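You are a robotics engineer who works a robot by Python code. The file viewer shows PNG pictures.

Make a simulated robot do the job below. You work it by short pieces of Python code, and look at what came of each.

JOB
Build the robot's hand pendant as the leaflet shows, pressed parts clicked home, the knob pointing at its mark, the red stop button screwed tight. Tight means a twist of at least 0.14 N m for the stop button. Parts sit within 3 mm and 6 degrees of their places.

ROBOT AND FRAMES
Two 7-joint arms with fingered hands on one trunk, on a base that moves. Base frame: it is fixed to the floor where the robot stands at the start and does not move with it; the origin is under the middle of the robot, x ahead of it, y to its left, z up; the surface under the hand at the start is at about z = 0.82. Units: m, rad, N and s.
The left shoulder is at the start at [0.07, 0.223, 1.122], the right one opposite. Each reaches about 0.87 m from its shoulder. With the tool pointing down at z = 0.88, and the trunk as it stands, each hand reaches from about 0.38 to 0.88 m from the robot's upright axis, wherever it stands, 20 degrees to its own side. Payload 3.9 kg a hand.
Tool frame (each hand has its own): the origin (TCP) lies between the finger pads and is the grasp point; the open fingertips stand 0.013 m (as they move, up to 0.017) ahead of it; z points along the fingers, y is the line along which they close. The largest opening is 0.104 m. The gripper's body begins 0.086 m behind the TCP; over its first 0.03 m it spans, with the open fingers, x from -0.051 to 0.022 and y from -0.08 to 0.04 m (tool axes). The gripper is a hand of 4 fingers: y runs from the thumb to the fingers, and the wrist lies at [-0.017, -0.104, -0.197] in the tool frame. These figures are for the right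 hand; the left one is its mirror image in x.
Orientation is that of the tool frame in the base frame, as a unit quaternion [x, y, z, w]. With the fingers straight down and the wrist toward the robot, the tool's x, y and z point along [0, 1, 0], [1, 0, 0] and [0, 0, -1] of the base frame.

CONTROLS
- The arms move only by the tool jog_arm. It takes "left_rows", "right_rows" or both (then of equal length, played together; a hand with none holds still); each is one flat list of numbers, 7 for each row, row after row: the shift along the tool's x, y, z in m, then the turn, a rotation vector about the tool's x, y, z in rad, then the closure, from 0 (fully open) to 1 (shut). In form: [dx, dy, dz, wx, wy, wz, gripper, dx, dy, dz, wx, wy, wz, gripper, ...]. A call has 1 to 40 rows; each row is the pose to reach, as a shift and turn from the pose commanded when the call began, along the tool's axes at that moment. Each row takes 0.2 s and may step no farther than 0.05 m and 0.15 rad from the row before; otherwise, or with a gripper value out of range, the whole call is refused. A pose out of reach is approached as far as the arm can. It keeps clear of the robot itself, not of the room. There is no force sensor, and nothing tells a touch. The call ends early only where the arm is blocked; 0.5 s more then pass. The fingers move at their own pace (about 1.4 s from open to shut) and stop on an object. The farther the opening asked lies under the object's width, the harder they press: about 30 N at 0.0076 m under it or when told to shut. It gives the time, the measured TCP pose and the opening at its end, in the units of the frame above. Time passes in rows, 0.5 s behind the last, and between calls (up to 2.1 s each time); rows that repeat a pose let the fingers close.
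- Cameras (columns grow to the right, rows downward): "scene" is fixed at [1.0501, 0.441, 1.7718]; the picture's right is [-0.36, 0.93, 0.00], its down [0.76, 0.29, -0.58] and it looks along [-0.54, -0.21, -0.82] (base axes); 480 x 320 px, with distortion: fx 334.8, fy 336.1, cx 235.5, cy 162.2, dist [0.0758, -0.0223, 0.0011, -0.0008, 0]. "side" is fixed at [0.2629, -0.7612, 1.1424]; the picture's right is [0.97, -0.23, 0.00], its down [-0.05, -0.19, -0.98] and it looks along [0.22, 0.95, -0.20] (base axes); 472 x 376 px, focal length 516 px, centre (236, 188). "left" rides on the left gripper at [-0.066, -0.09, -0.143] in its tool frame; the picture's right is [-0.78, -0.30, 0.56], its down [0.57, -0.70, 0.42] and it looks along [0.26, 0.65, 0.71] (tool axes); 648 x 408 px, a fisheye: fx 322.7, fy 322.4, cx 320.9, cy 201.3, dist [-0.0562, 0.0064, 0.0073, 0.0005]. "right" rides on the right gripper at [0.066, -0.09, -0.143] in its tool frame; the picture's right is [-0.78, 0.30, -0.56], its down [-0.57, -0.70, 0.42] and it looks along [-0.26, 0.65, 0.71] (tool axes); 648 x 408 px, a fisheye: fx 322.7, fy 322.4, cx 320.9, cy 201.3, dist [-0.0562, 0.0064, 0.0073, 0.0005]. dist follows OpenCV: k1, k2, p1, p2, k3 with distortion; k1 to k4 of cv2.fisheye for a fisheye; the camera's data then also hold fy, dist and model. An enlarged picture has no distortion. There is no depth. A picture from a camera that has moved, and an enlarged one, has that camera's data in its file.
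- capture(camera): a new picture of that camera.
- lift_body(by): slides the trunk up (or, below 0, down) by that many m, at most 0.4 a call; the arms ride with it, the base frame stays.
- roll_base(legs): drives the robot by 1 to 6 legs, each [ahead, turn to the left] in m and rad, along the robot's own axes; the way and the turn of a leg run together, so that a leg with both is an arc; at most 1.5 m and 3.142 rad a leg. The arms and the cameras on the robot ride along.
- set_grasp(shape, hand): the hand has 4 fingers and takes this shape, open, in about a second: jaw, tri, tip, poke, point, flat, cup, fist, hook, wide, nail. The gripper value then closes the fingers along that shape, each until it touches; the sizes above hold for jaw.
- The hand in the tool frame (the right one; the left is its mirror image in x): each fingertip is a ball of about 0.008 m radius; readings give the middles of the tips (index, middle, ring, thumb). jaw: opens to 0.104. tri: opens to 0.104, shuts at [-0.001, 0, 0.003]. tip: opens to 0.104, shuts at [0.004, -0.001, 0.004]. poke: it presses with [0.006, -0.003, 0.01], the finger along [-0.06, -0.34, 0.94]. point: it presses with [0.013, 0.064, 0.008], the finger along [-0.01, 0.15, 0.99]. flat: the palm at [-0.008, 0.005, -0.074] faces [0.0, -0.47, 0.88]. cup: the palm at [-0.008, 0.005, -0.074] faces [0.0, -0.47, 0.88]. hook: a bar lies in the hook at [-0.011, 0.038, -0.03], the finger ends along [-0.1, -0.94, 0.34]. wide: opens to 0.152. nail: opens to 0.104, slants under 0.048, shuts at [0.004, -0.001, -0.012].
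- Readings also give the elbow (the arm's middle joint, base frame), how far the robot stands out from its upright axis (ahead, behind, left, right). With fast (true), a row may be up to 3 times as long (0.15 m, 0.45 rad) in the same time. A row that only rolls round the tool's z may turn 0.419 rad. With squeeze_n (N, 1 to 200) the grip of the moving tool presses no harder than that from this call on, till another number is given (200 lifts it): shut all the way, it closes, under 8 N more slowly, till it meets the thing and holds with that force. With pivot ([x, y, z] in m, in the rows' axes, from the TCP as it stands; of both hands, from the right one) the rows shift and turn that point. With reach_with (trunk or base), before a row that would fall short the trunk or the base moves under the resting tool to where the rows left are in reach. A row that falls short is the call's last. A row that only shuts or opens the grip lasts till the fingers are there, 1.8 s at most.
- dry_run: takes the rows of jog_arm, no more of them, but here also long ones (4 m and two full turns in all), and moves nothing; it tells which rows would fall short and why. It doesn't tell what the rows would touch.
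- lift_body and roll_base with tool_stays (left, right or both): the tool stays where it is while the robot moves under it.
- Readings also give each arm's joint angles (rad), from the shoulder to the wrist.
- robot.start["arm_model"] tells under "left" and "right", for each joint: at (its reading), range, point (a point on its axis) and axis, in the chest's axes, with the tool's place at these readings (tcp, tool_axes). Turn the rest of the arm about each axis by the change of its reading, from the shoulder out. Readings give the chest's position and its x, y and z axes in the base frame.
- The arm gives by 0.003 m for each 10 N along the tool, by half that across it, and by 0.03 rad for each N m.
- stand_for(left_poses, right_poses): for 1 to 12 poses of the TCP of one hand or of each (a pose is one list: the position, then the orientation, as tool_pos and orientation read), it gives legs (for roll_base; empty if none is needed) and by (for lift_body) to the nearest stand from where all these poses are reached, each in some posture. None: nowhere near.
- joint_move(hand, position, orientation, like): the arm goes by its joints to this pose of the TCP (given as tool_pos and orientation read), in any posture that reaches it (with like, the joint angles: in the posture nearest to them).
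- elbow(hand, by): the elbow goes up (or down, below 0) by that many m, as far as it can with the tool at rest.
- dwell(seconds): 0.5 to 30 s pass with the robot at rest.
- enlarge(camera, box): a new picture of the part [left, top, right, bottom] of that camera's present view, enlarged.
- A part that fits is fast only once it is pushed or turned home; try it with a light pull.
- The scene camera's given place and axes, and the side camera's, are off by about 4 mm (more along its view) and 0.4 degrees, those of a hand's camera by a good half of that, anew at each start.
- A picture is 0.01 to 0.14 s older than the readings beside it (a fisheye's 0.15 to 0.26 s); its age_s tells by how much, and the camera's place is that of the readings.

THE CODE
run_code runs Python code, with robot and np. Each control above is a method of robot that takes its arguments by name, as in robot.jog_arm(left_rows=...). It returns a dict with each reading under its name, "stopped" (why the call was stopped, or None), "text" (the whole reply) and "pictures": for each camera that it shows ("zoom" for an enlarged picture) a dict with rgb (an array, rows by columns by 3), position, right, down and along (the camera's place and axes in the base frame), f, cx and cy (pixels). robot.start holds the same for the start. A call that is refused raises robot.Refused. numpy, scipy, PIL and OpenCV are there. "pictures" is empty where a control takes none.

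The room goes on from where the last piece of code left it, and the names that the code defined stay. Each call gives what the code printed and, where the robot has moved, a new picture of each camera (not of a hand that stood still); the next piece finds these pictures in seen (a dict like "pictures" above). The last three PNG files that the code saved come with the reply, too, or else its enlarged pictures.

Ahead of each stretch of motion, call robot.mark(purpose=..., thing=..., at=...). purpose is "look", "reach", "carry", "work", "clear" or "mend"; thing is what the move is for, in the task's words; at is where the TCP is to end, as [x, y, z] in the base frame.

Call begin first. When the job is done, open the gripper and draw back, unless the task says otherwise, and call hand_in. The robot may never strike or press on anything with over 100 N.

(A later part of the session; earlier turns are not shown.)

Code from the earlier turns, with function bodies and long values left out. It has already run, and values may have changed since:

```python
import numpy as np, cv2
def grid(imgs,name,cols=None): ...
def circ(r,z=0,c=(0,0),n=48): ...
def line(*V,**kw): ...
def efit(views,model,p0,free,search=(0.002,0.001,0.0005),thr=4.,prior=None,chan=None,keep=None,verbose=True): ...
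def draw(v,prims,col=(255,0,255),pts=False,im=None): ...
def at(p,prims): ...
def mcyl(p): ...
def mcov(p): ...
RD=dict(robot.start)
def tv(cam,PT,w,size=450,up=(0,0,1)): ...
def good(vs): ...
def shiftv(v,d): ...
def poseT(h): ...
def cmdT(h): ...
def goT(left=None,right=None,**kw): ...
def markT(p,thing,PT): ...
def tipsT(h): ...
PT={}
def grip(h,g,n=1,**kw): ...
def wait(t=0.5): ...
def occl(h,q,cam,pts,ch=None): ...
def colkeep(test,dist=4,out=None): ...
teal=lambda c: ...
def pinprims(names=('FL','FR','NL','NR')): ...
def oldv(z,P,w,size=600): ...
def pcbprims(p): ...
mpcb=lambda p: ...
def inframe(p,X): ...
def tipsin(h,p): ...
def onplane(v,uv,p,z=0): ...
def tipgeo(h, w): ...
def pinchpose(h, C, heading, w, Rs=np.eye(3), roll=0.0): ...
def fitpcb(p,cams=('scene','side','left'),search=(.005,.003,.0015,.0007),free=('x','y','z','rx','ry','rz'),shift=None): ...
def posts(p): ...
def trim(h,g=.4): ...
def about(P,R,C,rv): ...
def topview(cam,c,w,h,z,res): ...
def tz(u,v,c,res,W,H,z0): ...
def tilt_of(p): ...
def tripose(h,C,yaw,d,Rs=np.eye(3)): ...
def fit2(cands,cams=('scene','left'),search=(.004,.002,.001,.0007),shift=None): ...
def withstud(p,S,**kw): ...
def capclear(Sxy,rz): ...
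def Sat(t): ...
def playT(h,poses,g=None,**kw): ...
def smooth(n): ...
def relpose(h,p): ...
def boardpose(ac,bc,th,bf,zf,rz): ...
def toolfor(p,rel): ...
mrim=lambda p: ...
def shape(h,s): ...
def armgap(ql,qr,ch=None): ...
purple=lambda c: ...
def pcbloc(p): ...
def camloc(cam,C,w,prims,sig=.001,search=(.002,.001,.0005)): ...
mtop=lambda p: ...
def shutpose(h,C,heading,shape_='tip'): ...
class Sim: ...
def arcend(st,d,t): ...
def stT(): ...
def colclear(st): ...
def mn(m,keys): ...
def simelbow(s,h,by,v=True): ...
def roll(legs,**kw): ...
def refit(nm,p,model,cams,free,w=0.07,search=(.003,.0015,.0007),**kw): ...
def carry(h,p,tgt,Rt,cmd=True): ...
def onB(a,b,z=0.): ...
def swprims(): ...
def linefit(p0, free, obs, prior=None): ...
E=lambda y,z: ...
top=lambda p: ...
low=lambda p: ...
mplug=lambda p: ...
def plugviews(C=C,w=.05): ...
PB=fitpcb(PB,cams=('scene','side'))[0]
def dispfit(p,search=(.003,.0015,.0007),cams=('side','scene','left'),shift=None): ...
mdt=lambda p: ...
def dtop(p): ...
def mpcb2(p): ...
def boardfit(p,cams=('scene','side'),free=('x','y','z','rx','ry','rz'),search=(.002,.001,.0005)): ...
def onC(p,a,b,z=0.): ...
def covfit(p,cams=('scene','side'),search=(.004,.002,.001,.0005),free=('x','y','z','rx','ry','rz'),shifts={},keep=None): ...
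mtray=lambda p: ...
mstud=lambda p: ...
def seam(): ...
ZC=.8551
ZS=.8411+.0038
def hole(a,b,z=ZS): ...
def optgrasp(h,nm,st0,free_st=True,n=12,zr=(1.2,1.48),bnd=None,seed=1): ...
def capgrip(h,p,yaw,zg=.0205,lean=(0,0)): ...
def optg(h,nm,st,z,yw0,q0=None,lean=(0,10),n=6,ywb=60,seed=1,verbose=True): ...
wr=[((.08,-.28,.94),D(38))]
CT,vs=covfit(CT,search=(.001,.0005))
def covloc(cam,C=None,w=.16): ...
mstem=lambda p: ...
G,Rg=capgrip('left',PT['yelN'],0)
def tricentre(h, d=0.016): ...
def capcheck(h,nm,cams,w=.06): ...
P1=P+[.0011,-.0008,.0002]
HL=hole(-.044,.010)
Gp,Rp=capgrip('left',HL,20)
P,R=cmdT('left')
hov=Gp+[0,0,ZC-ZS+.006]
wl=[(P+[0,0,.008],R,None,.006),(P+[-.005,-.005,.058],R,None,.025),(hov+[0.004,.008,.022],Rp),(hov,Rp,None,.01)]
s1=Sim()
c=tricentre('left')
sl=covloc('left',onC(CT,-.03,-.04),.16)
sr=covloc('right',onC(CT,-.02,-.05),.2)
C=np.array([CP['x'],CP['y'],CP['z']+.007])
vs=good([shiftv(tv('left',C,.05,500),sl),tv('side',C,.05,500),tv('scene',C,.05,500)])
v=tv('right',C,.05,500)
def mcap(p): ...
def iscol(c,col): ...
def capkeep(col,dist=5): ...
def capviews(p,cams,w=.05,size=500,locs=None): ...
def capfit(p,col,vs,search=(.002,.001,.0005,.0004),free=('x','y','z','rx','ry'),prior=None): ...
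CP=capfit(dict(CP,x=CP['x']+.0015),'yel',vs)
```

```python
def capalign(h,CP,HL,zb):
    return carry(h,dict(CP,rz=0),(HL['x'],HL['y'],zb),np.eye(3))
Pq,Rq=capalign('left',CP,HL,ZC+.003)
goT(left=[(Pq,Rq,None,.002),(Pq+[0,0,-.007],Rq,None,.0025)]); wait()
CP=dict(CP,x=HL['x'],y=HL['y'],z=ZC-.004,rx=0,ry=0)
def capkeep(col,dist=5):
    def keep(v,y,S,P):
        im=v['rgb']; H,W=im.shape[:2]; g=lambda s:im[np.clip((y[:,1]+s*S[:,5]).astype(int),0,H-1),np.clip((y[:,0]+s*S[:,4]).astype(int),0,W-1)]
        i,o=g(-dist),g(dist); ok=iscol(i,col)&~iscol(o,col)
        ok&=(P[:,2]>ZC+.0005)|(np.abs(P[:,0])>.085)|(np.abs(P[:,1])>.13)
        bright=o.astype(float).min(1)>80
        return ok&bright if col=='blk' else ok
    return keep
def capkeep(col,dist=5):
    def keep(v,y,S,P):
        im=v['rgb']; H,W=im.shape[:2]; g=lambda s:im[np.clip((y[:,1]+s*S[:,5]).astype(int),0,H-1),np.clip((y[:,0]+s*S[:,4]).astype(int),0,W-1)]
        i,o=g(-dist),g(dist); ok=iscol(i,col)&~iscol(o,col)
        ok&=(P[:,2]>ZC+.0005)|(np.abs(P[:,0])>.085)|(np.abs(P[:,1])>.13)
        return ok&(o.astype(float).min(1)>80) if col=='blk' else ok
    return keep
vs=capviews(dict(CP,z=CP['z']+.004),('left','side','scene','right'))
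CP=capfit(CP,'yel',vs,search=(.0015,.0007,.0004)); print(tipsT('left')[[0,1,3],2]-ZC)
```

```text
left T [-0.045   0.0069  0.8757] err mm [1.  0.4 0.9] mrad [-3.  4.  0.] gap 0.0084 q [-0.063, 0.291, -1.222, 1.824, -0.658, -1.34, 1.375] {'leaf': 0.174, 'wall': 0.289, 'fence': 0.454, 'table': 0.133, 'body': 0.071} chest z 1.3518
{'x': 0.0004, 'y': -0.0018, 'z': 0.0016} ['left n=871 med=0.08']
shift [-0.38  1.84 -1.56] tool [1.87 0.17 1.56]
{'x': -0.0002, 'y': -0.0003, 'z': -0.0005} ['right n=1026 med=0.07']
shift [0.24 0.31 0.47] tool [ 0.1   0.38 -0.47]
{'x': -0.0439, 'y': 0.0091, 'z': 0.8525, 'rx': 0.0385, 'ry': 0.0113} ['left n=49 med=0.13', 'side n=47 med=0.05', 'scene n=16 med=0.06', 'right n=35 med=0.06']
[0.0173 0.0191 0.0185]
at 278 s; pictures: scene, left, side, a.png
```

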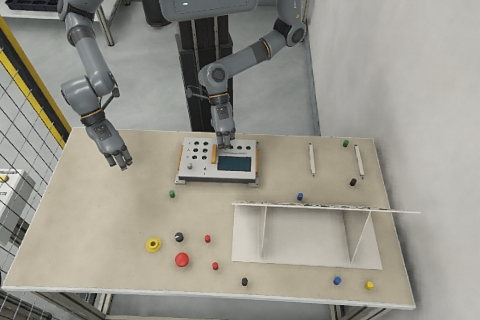

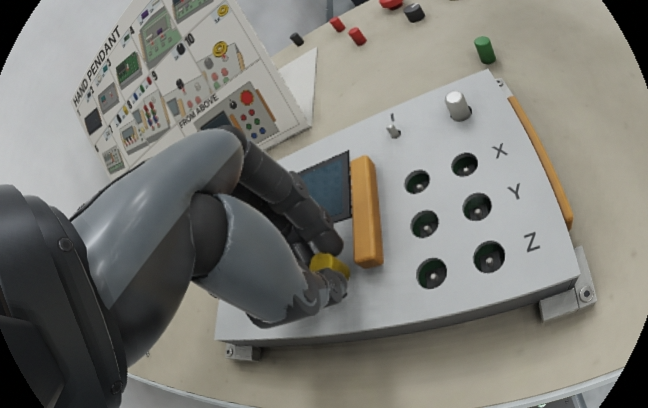

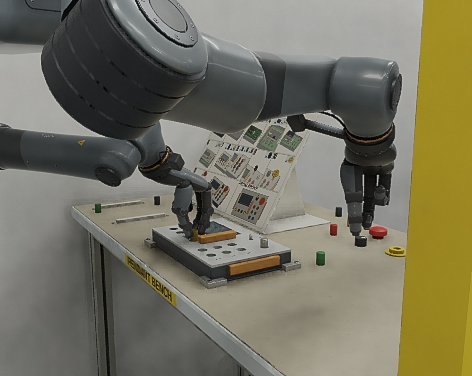

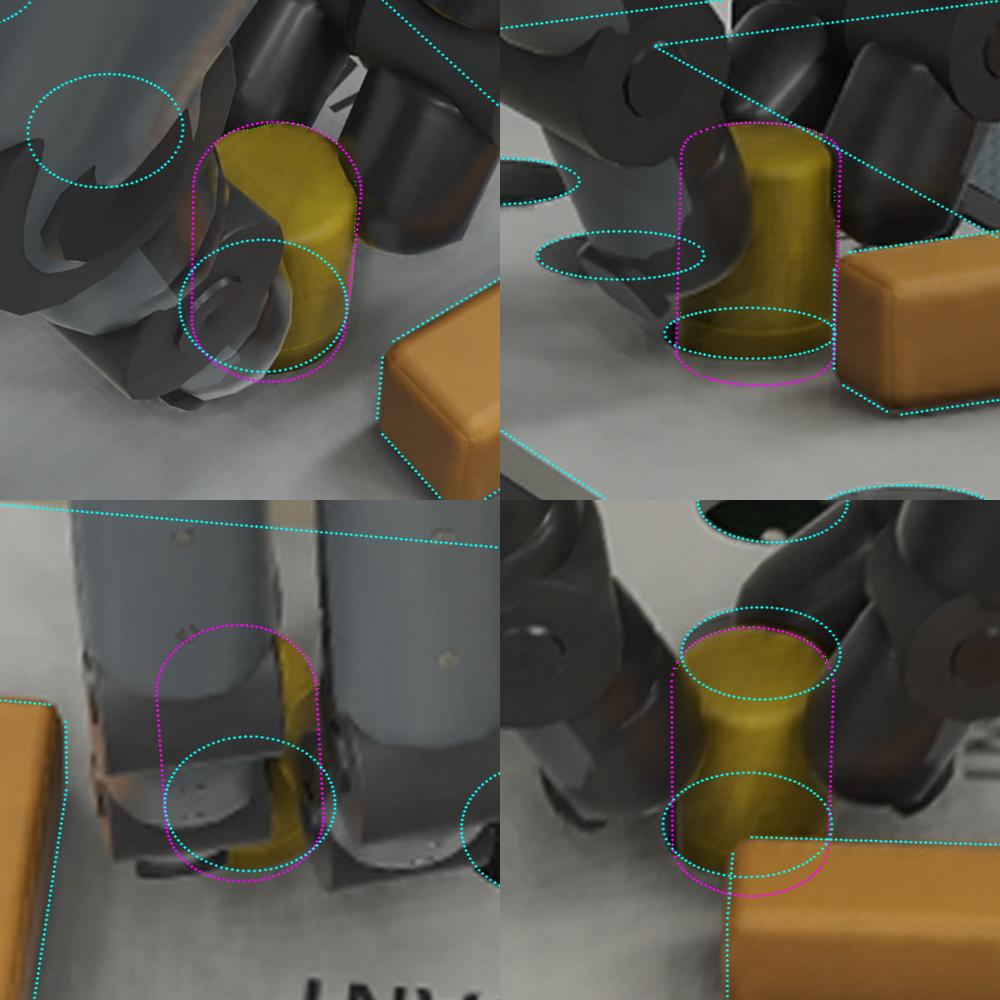

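```python
P,R=cmdT('left'); d=np.array([-.0004,.0010,0])
playT('left',[(P+d+[0,0,-z],R) for z in(.001,.003,.005,.0065)],g=[1.]*4); wait()
CP=dict(CP,x=HL['x'],y=HL['y'],z=ZS+.0013,rx=0,ry=0)
vs=capviews(dict(CP,z=CP['z']+.008),('left','side','scene','right'))
CP=capfit(CP,'yel',vs,search=(.002,.001,.0005),prior=dict(rx=.03,ry=.03)); print(tipsT('left')[[0,1,3],2]-ZC,'top above cover',CP['z']+.023-ZC)
```

```text
left T [-0.0466  0.0085  0.8704] err mm [-0.2  1.   2.1] mrad [-4.  4.  3.] gap 0.0087 q [-0.066, 0.295, -1.222, 1.81, -0.661, -1.325, 1.386] {'leaf': 0.172, 'wall': 0.288, 'fence': 0.455, 'table': 0.128, 'body': 0.074} chest z 1.3519
{'x': -0.002, 'y': -0.0008, 'z': -0.0002} ['left n=848 med=0.06']
shift [1.96 0.76 0.15] tool [ 0.03  2.11 -0.01]
{'x': -0.0003, 'y': -0.0003, 'z': -0.0004} ['right n=977 med=0.06']
shift [0.33 0.3  0.42] tool [ 0.04  0.44 -0.42]
{'x': -0.0444, 'y': 0.0098, 'z': 0.8467, 'rx': 0.0062, 'ry': 0.008} ['left n=41 med=0.12', 'side n=36 med=0.07', 'scene n=19 med=0.05', 'right n=35 med=0.09']
[0.0119 0.0137 0.0131] top above cover 0.014578473990131458
at 280 s; pictures: scene, left, side, a.png
```

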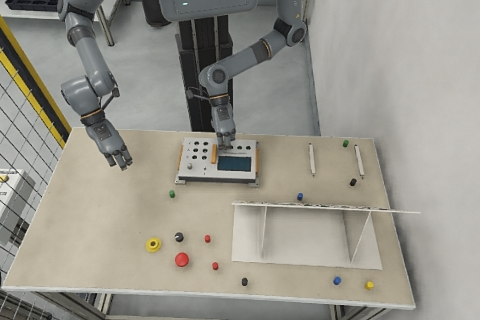

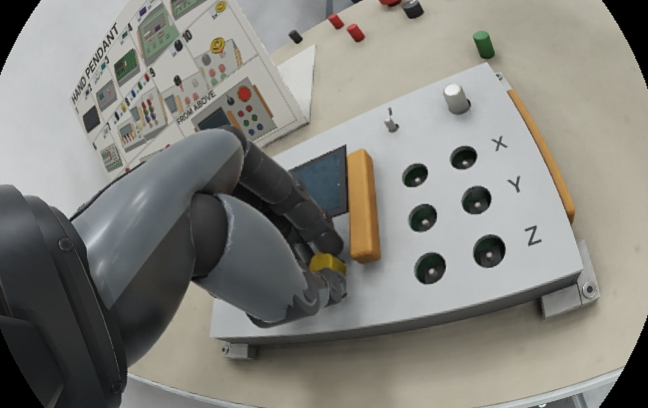

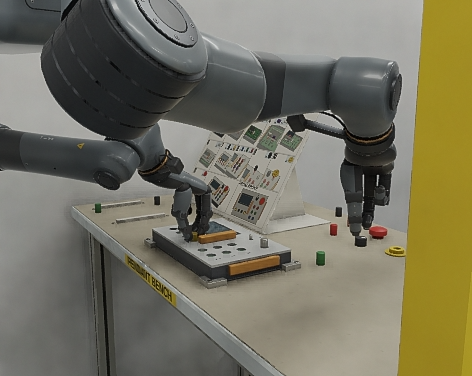

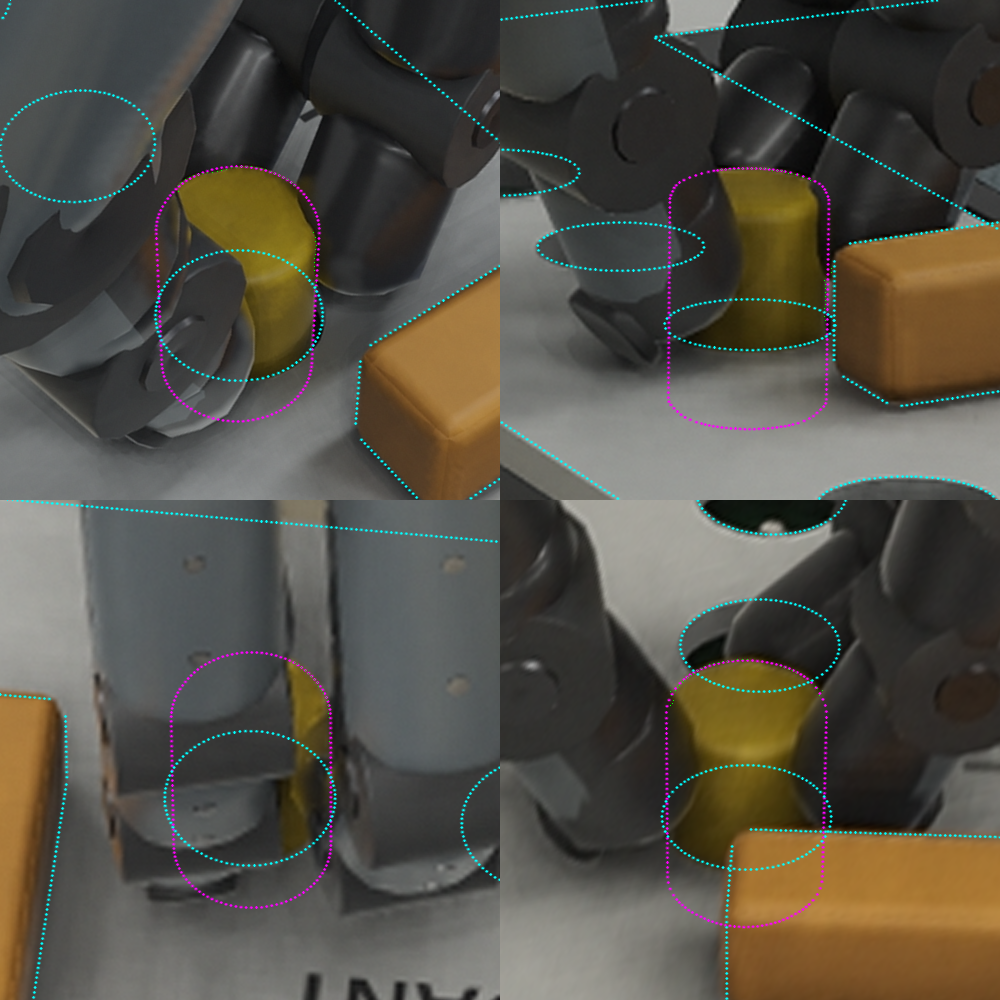

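```python
Pn,R=cmdT('left')
markT('work','yellow cap',Pn)
playT('left',[(Pn+[0,0,-z],R) for z in(.002,.004,.0055,.0055)],g=[1.]*4); wait()
vs=capviews(dict(CP,z=CP['z']+.007),('left','side','scene','right'))
CP2=capfit(dict(CP,z=CP['z']-.0012),'yel',vs,search=(.002,.001,.0005),prior=dict(rx=.03,ry=.03)); print(tipsT('left')[[0,1,3],2]-ZC,'top above cover',CP2['z']+.023-ZC)
```

```text
left T [-0.0463  0.008   0.8702] err mm [0.1 0.5 7.4] mrad [-8. -1.  3.] gap 0.0072 q [-0.065, 0.293, -1.22, 1.806, -0.66, -1.319, 1.388] {'leaf': 0.173, 'wall': 0.289, 'fence': 0.455, 'table': 0.127, 'body': 0.074} chest z 1.3516
{'x': 0.0001, 'y': -0.0009, 'z': -0.0001} ['left n=840 med=0.07']
shift [-0.06  0.87  0.09] tool [ 0.83  0.25 -0.08]
{'x': -0.0002, 'y': -0.0004, 'z': 0.0001} ['right n=966 med=0.08']
shift [ 0.19  0.42 -0.13] tool [0.21 0.41 0.13]
{'x': -0.0445, 'y': 0.0095, 'z': 0.8465, 'rx': 0.0071, 'ry': 0.0134} ['left n=38 med=0.12', 'side n=34 med=0.09', 'scene n=23 med=0.13', 'right n=32 med=0.09']
[0.0117 0.0119 0.0128] top above cover 0.014366097281547141
at 281 s; pictures: scene, side, a.png
```

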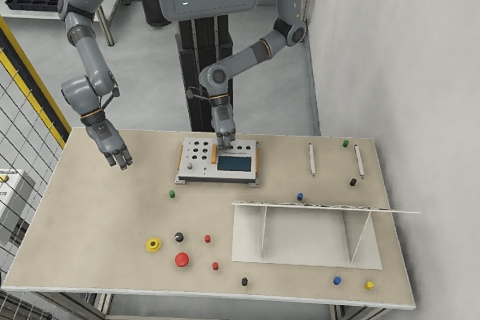

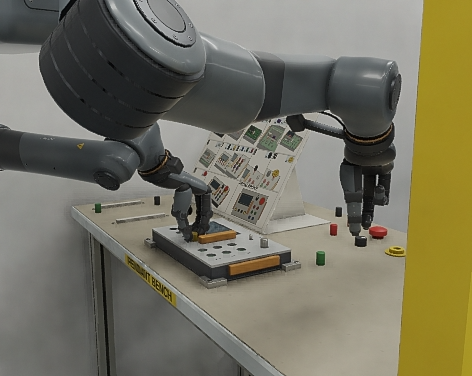

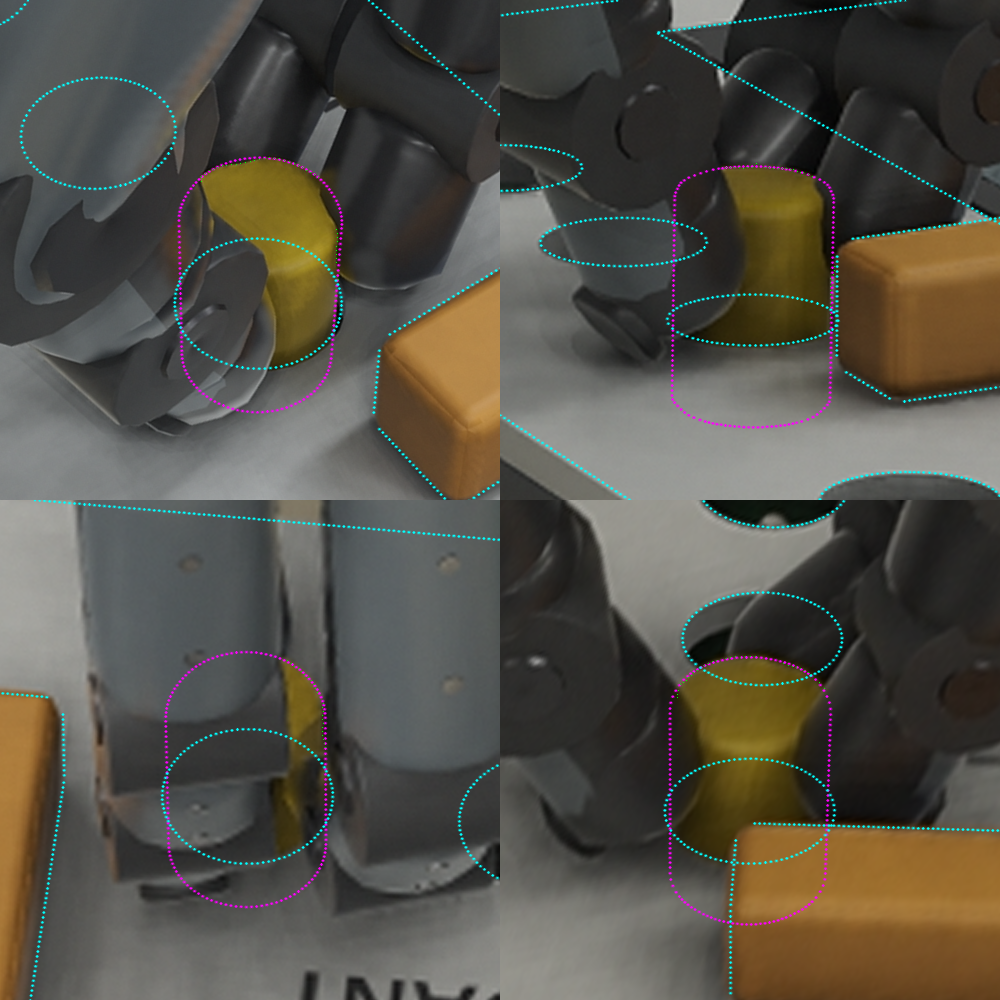

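```python
playT('left',[(Pn+[0,0,z],R) for z in(-.003,0,.002,.0038,.0038)],g=[1.]*5); wait()
vs=capviews(dict(CP,z=CP['z']+.007),('left','side','scene','right'))
CP3=capfit(dict(CP,z=CP['z']+.0005),'yel',vs,search=(.003,.001,.0005),prior=dict(rx=.03,ry=.03)); print(tipsT('left')[[0,1,3],2]-ZC,'top above cover',CP3['z']+.023-ZC)
```

```text
left T [-0.0467  0.0067  0.8723] err mm [-0.3 -0.7  0.2] mrad [-5.  2.  3.] gap 0.0061 q [-0.07, 0.293, -1.22, 1.817, -0.663, -1.33, 1.379] {'leaf': 0.173, 'wall': 0.288, 'fence': 0.456, 'table': 0.13, 'body': 0.073} chest z 1.352
{'x': -0.0005, 'y': -0.0006, 'z': 0.0001} ['left n=857 med=0.08']
shift [ 0.51  0.63 -0.1 ] tool [0.41 0.68 0.14]
{'x': -0.0004, 'y': -0.0007, 'z': -0.0003} ['right n=998 med=0.06']
shift [0.36 0.7  0.28] tool [ 0.33  0.71 -0.28]
{'x': -0.0451, 'y': 0.0093, 'z': 0.8486, 'rx': 0.0082, 'ry': 0.0044} ['left n=38 med=0.14', 'side n=44 med=0.06', 'scene n=22 med=0.05', 'right n=28 med=0.19']
[0.0138 0.0144 0.0129] top above cover 0.016502617313101764
at 283 s; pictures: scene, side, a.png
```

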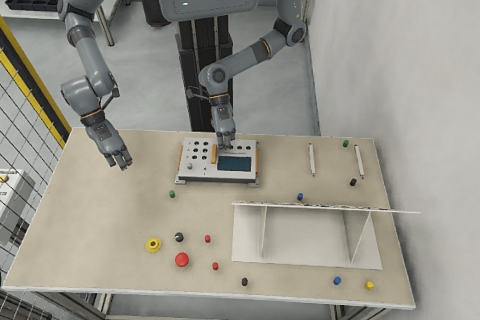

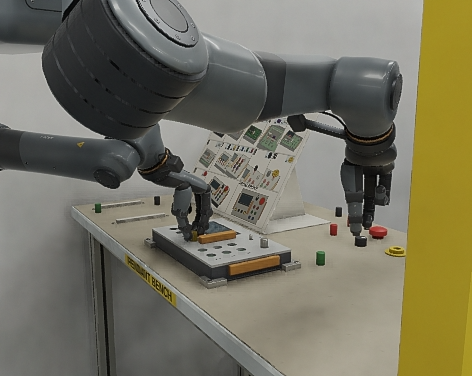

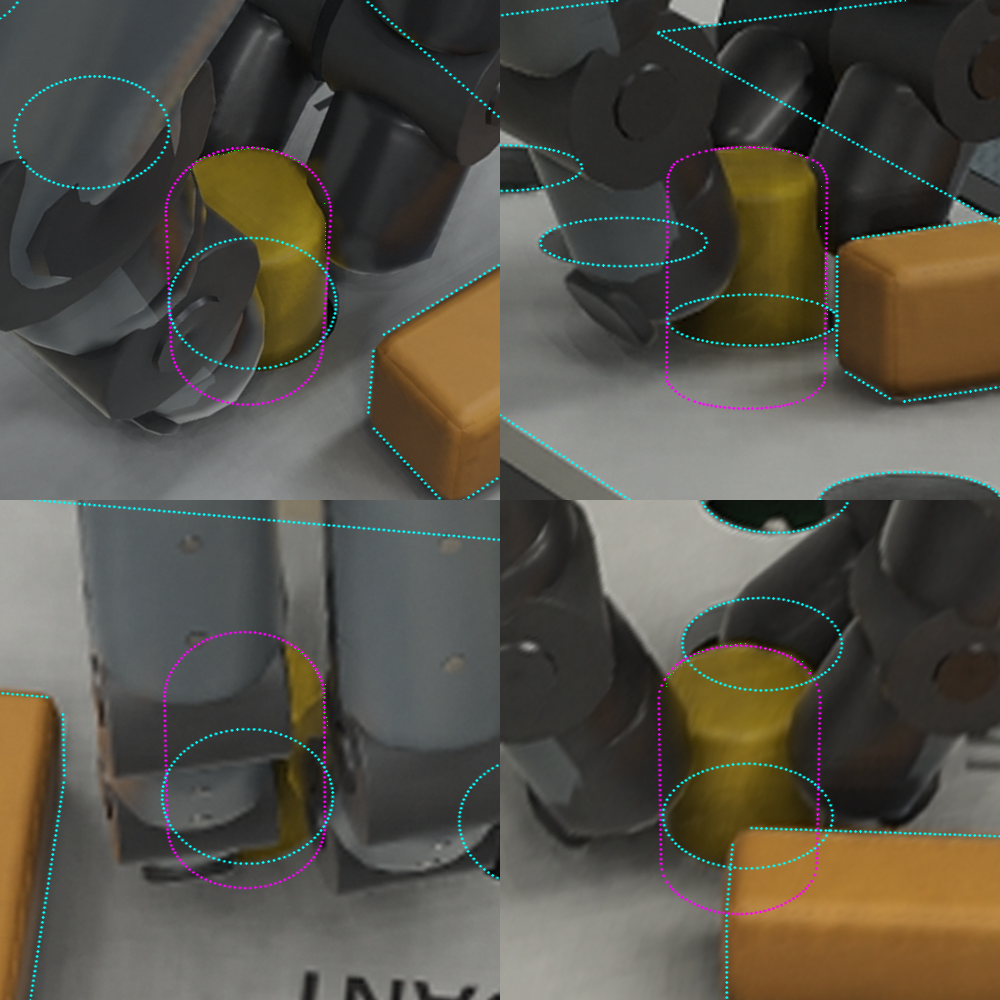

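```python
t=tipsT('left'); print(t.round(4)); P,Rr=poseT('left')
srr=covloc('right',onC(CT,-.03,0),.18); sll=covloc('left',onC(CT,-.03,0),.18)
Cn=t[3]+[0,0,-.008]
vN=[tv('side',Cn,.03,600),shiftv(tv('right',Cn,.03,600),srr),shiftv(tv('left',Cn,.03,600),sll)]
ims=[]
for v in vN:
    g=[line((t[3][0]+u,t[3][1]-.012,ZC),(t[3][0]+u,t[3][1]+.012,ZC)) for u in(-.008,-.004,0,.004)]+[line((t[3][0]-.012,t[3][1]+u,ZC),(t[3][0]+.008,t[3][1]+u,ZC)) for u in(-.004,0,.004)]
    im=np.clip(v['rgb'].astype(float)*1.6,0,255).astype(np.uint8); ims.append(draw(v,g,(0,255,255),im=im))
Cf=(t[0]+t[1])/2+[0,0,-.008]
vF=[tv('scene',Cf,.04,600),shiftv(tv('right',Cf,.04,600),srr),shiftv(tv('left',Cf,.04,600),sll)]
ims+=[np.clip(v['rgb'].astype(float)*1.6,0,255).astype(np.uint8) for v in vF]
grid(ims,'a.png',3)
```

```text
[[-0.0343  0.0028  0.8689]
 [-0.0418  0.0205  0.8695]
 [-0.0653  0.0332  0.9353]
 [-0.0597  0.0021  0.868 ]]
{'x': -0.0004, 'y': -0.0007, 'z': -0.0003} ['right n=992 med=0.06']
shift [0.36 0.7  0.28] tool [ 0.33  0.72 -0.28]
{'x': -0.0005, 'y': -0.0006, 'z': 0.0001} ['left n=906 med=0.08']
shift [ 0.5  0.6 -0.1] tool [0.39 0.67 0.15]
at 283 s; pictures: a.png
```

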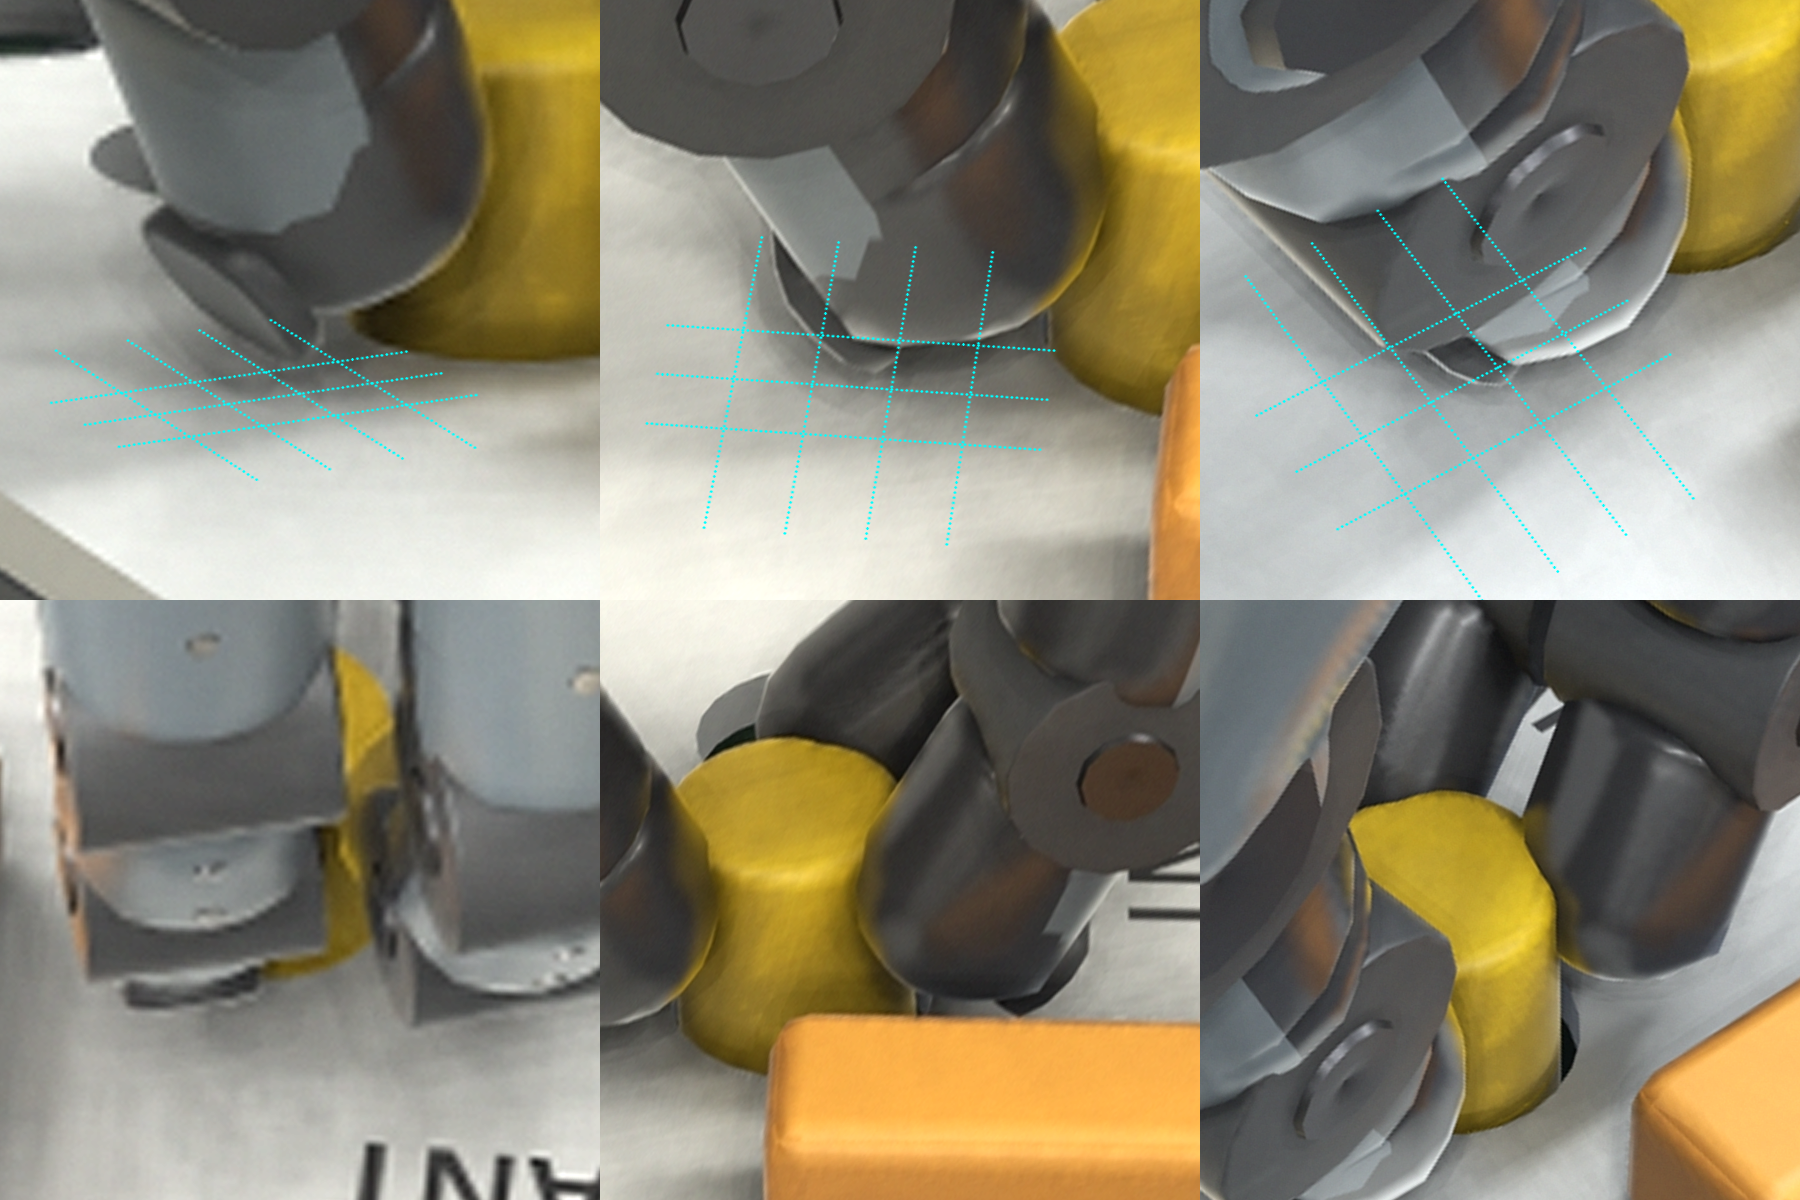

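```python
Gq,Rq=capgrip('left',dict(HL,z=.8464),20,zg=.0226); Gq=Gq+[.0002,0,0]; print(Gq,cmdT('left')[0])
markT('mend','yellow cap',Gq)
P,R=cmdT('left')
playT('left',[(P,R),(Gq,Rq),(Gq,Rq)],g=[.80,.80,.80],quiet=True)
CPr=dict(CP,z=.8464); vs=capviews(dict(CP,z=CP['z']+.007),('side','scene','right'),locs=dict(right=srr))
CPr=capfit(CPr,'yel',vs,search=(.002,.001,.0005),prior=dict(rx=.03,ry=.03)); print('rest: top above cover',CPr['z']+.023-ZC)
grip('left',1.0,squeeze_n=15); print(tipsT('left')[[0,1,3],2]-ZC)
markT('work','yellow cap',Gq)
playT('left',[(Gq+[0,0,-z],Rq) for z in(.002,.004,.006,.0075,.0075)],g=[1.]*5); wait()
vs=capviews(dict(CP,z=CP['z']+.007),('left','side','scene','right'))
CP2=capfit(dict(CP,z=CPr['z']-.0012),'yel',vs,search=(.002,.001,.0005),prior=dict(rx=.03,ry=.03)); print(tipsT('left')[[0,1,3],2]-ZC,'top above cover',CP2['z']+.023-ZC)
```

```text
[-0.0453  0.0079  0.8725] [-0.0464  0.0075  0.8721]
{'x': -0.044, 'y': 0.0109, 'z': 0.8462, 'rx': 0.004, 'ry': 0.0063} ['side n=65 med=0.04', 'scene n=5 med=0.53', 'right n=63 med=0.21']
rest: top above cover 0.014126793487288292
left gap 0.0033 [[-8.7, 10.6, 4.5], [11.1, 10.4, 3.4], [29.7, -6.5, -54.2], [1.0, -13.0, 3.1]]
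[0.0151 0.0162 0.016 ]
left T [-0.046   0.0085  0.8703] err mm [-0.7  0.6  5.3] mrad [-1. -8.  1.] gap 0.0024 q [-0.065, 0.274, -1.196, 1.82, -0.602, -1.346, 1.332] {'leaf': 0.172, 'wall': 0.293, 'fence': 0.457, 'table': 0.134, 'body': 0.069} chest z 1.3523
{'x': -0.0005, 'y': -0.0001, 'z': 0.0016} ['left n=939 med=0.10']
shift [ 0.55  0.14 -1.58] tool [-0.05  0.53  1.59]
{'x': -0.0008, 'y': -0.0007, 'z': 0.0012} ['right n=1007 med=0.11']
shift [ 0.82  0.69 -1.2 ] tool [0.04 1.08 1.2 ]
{'x': -0.0449, 'y': 0.0082, 'z': 0.8458, 'rx': 0.0052, 'ry': 0.0089} ['left n=24 med=0.16', 'side n=51 med=0.06', 'scene n=22 med=0.17', 'right n=15 med=0.32']
[0.011  0.013  0.0118] top above cover 0.013679310730272398
at 287 s; pictures: scene, left, side, a.png
```

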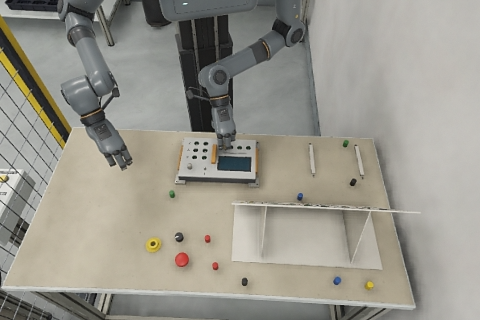

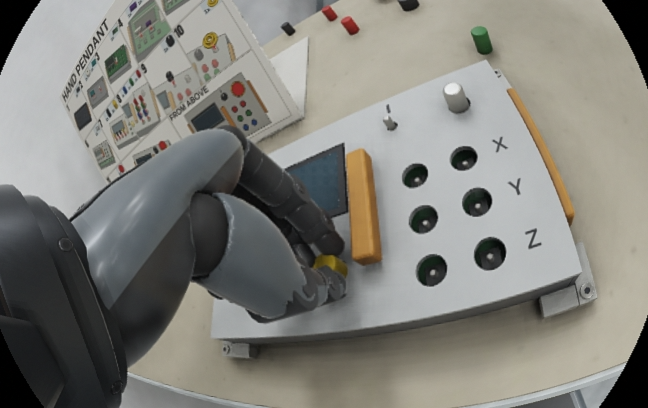

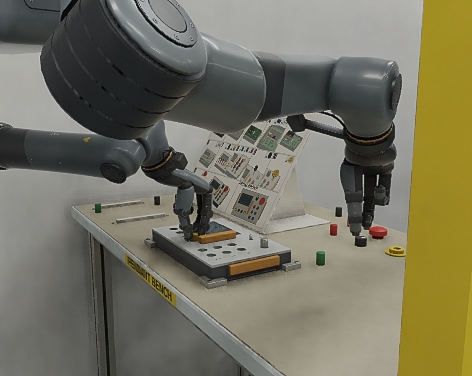

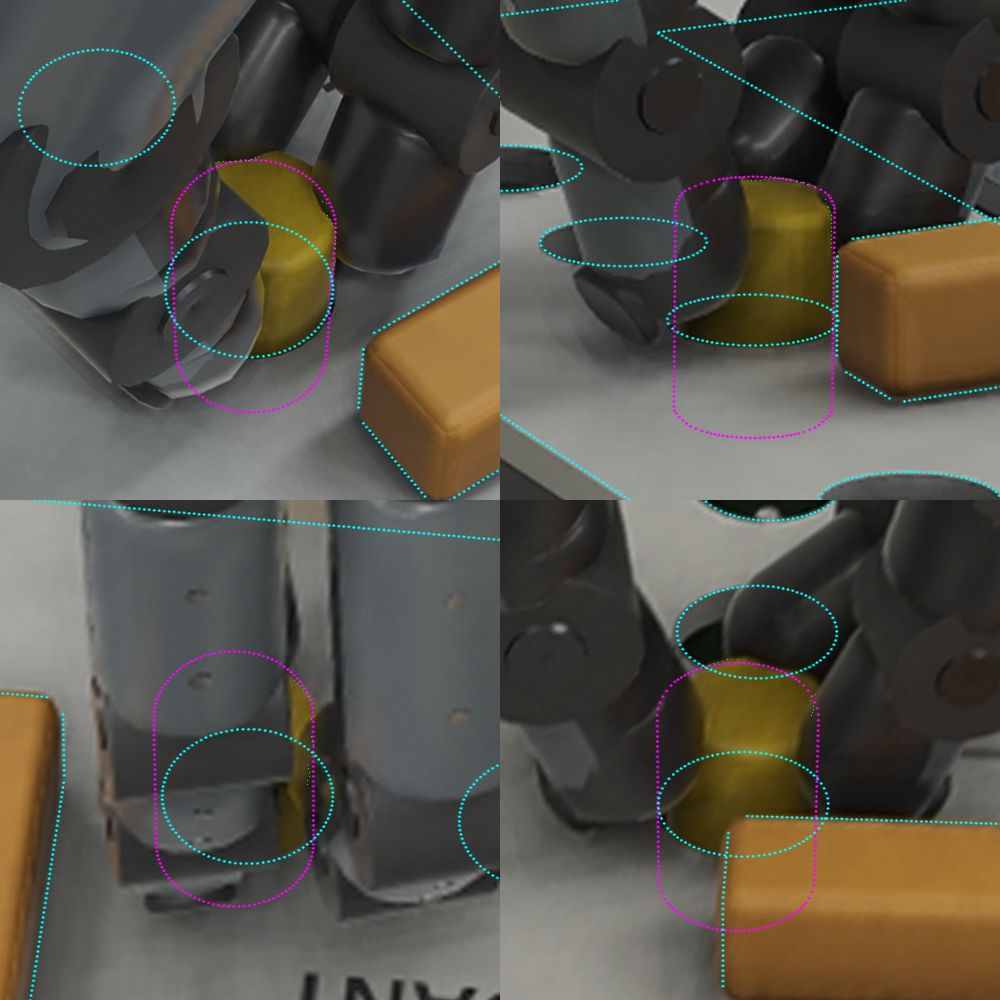

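```python
def captop(HL,col,z0,cams=('side',),verbose=True):
    # height of a cap in its hole from the side camera, x and y held at the hole
    p=dict(HL,z=z0,rx=0,ry=0); vs=[tv(c,(HL['x'],HL['y'],ZC+.008),.04,500) for c in cams]
    q=efit(vs,mcap,p,['x','z'],search=(.002,.001,.0004),keep=capkeep(col),thr=2.5,prior=dict(x=.001),verbose=False)
    if verbose: print('top above cover %.2f mm, a off %.2f'%((q['z']+.023-ZC)*1e3,(q['x']-HL['x'])*1e3))
    return q,draw(vs[0],mcap(q),pts=True)
q1,i1=captop(HL,'yel',.8455)
playT('left',[(Gq+[0,0,z],Rq) for z in(-.004,-.0015,0,0)],g=[1.]*4); wait()
q2,i2=captop(HL,'yel',.8460); print(tipsT('left')[[0,1,3],2]-ZC,RD['left_finger_gap'])
grid([i1,i2],'a.png',2)
```

```text
top above cover 13.10 mm, a off 0.39
left T [-0.0452  0.0062  0.8713] err mm [ 0.  -1.6 -1.2] mrad [-0.  2.  1.] gap 0.0023 q [-0.066, 0.272, -1.194, 1.827, -0.599, -1.356, 1.323] {'leaf': 0.17, 'wall': 0.293, 'fence': 0.458, 'table': 0.135, 'body': 0.068} chest z 1.3513
top above cover 13.48 mm, a off 0.38
[0.0121 0.0141 0.0131] 0.0023
at 289 s; pictures: scene, side, a.png
```

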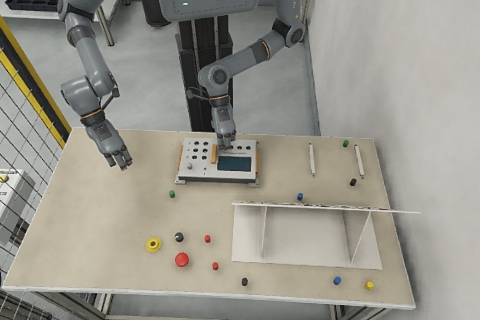

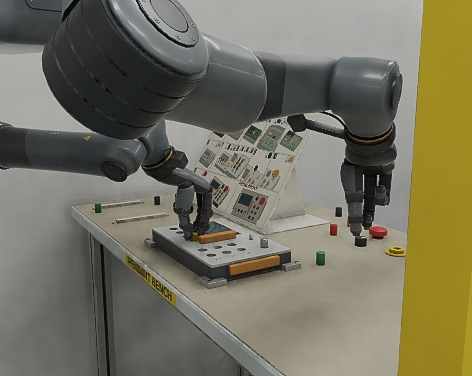

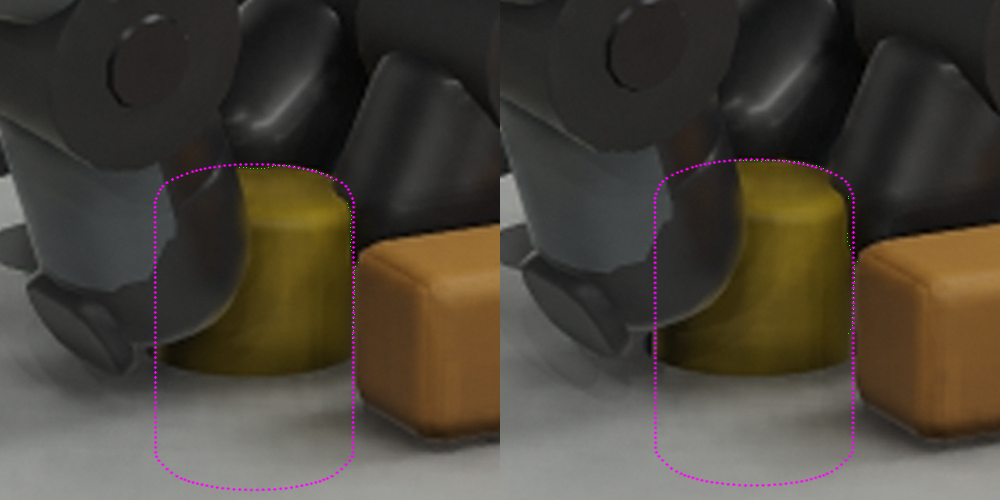

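```python
playT('left',[(Gq+[0,0,z],Rq) for z in(.001,.002)],g=[1.]*2); wait()
q3,i3=captop(HL,'yel',.8460); print(tipsT('left')[[0,1,3],2]-ZC,RD['left_finger_gap'])
grid([i2,i3],'a.png',2)
```

```text
left T [-0.0459  0.0091  0.8725] err mm [-0.6  1.2 -2. ] mrad [-0.  2.  1.] gap 0.0019 q [-0.066, 0.274, -1.192, 1.831, -0.597, -1.356, 1.319] {'leaf': 0.17, 'wall': 0.292, 'fence': 0.459, 'table': 0.136, 'body': 0.068} chest z 1.3514
top above cover 14.13 mm, a off 0.04
[0.0132 0.0152 0.0145] 0.002
at 290 s; pictures: scene, side, a.png
```

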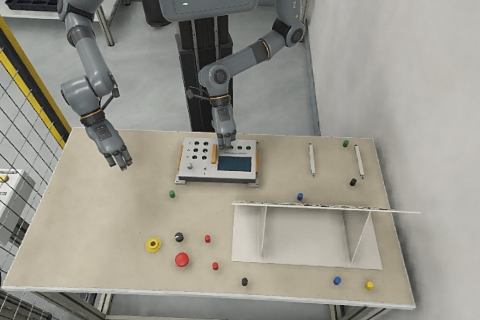

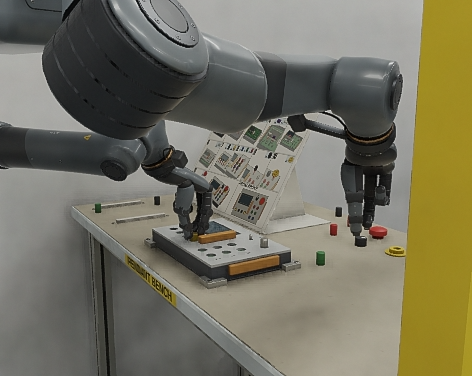

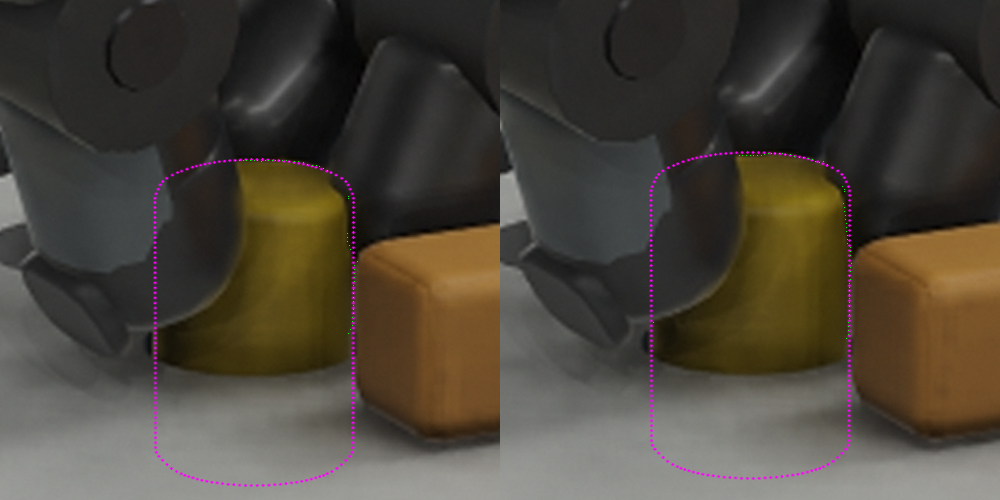

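```python
va=[tv('side',onC(CT,-.005,.09,0),.04,500)['rgb'],tv('side',onC(CT,.046,-.09,.01),.04,500)['rgb']]
markT('clear','yellow cap',Gq+[0,0,.04])
playT('left',[(Gq+[0,0,-.001],Rq),(Gq+[0,0,-.001],Rq),(Gq+[0,0,.003],Rq),(Gq+[0,0,.012],Rq),(Gq+[0,.003,.03],Rq)],g=[1.,.78,.78,.78,.76],quiet=True); wait()
q4,i4=captop(HL,'yel',.8452)
vb_=[tv('side',onC(CT,-.005,.09,0),.04,500)['rgb'],tv('side',onC(CT,.046,-.09,.01),.04,500)['rgb']]
grid(va+[i3]+vb_+[i4],'a.png',3)
```

```text
top above cover 13.41 mm, a off 0.35
at 292 s; pictures: scene, left, side, a.png
```

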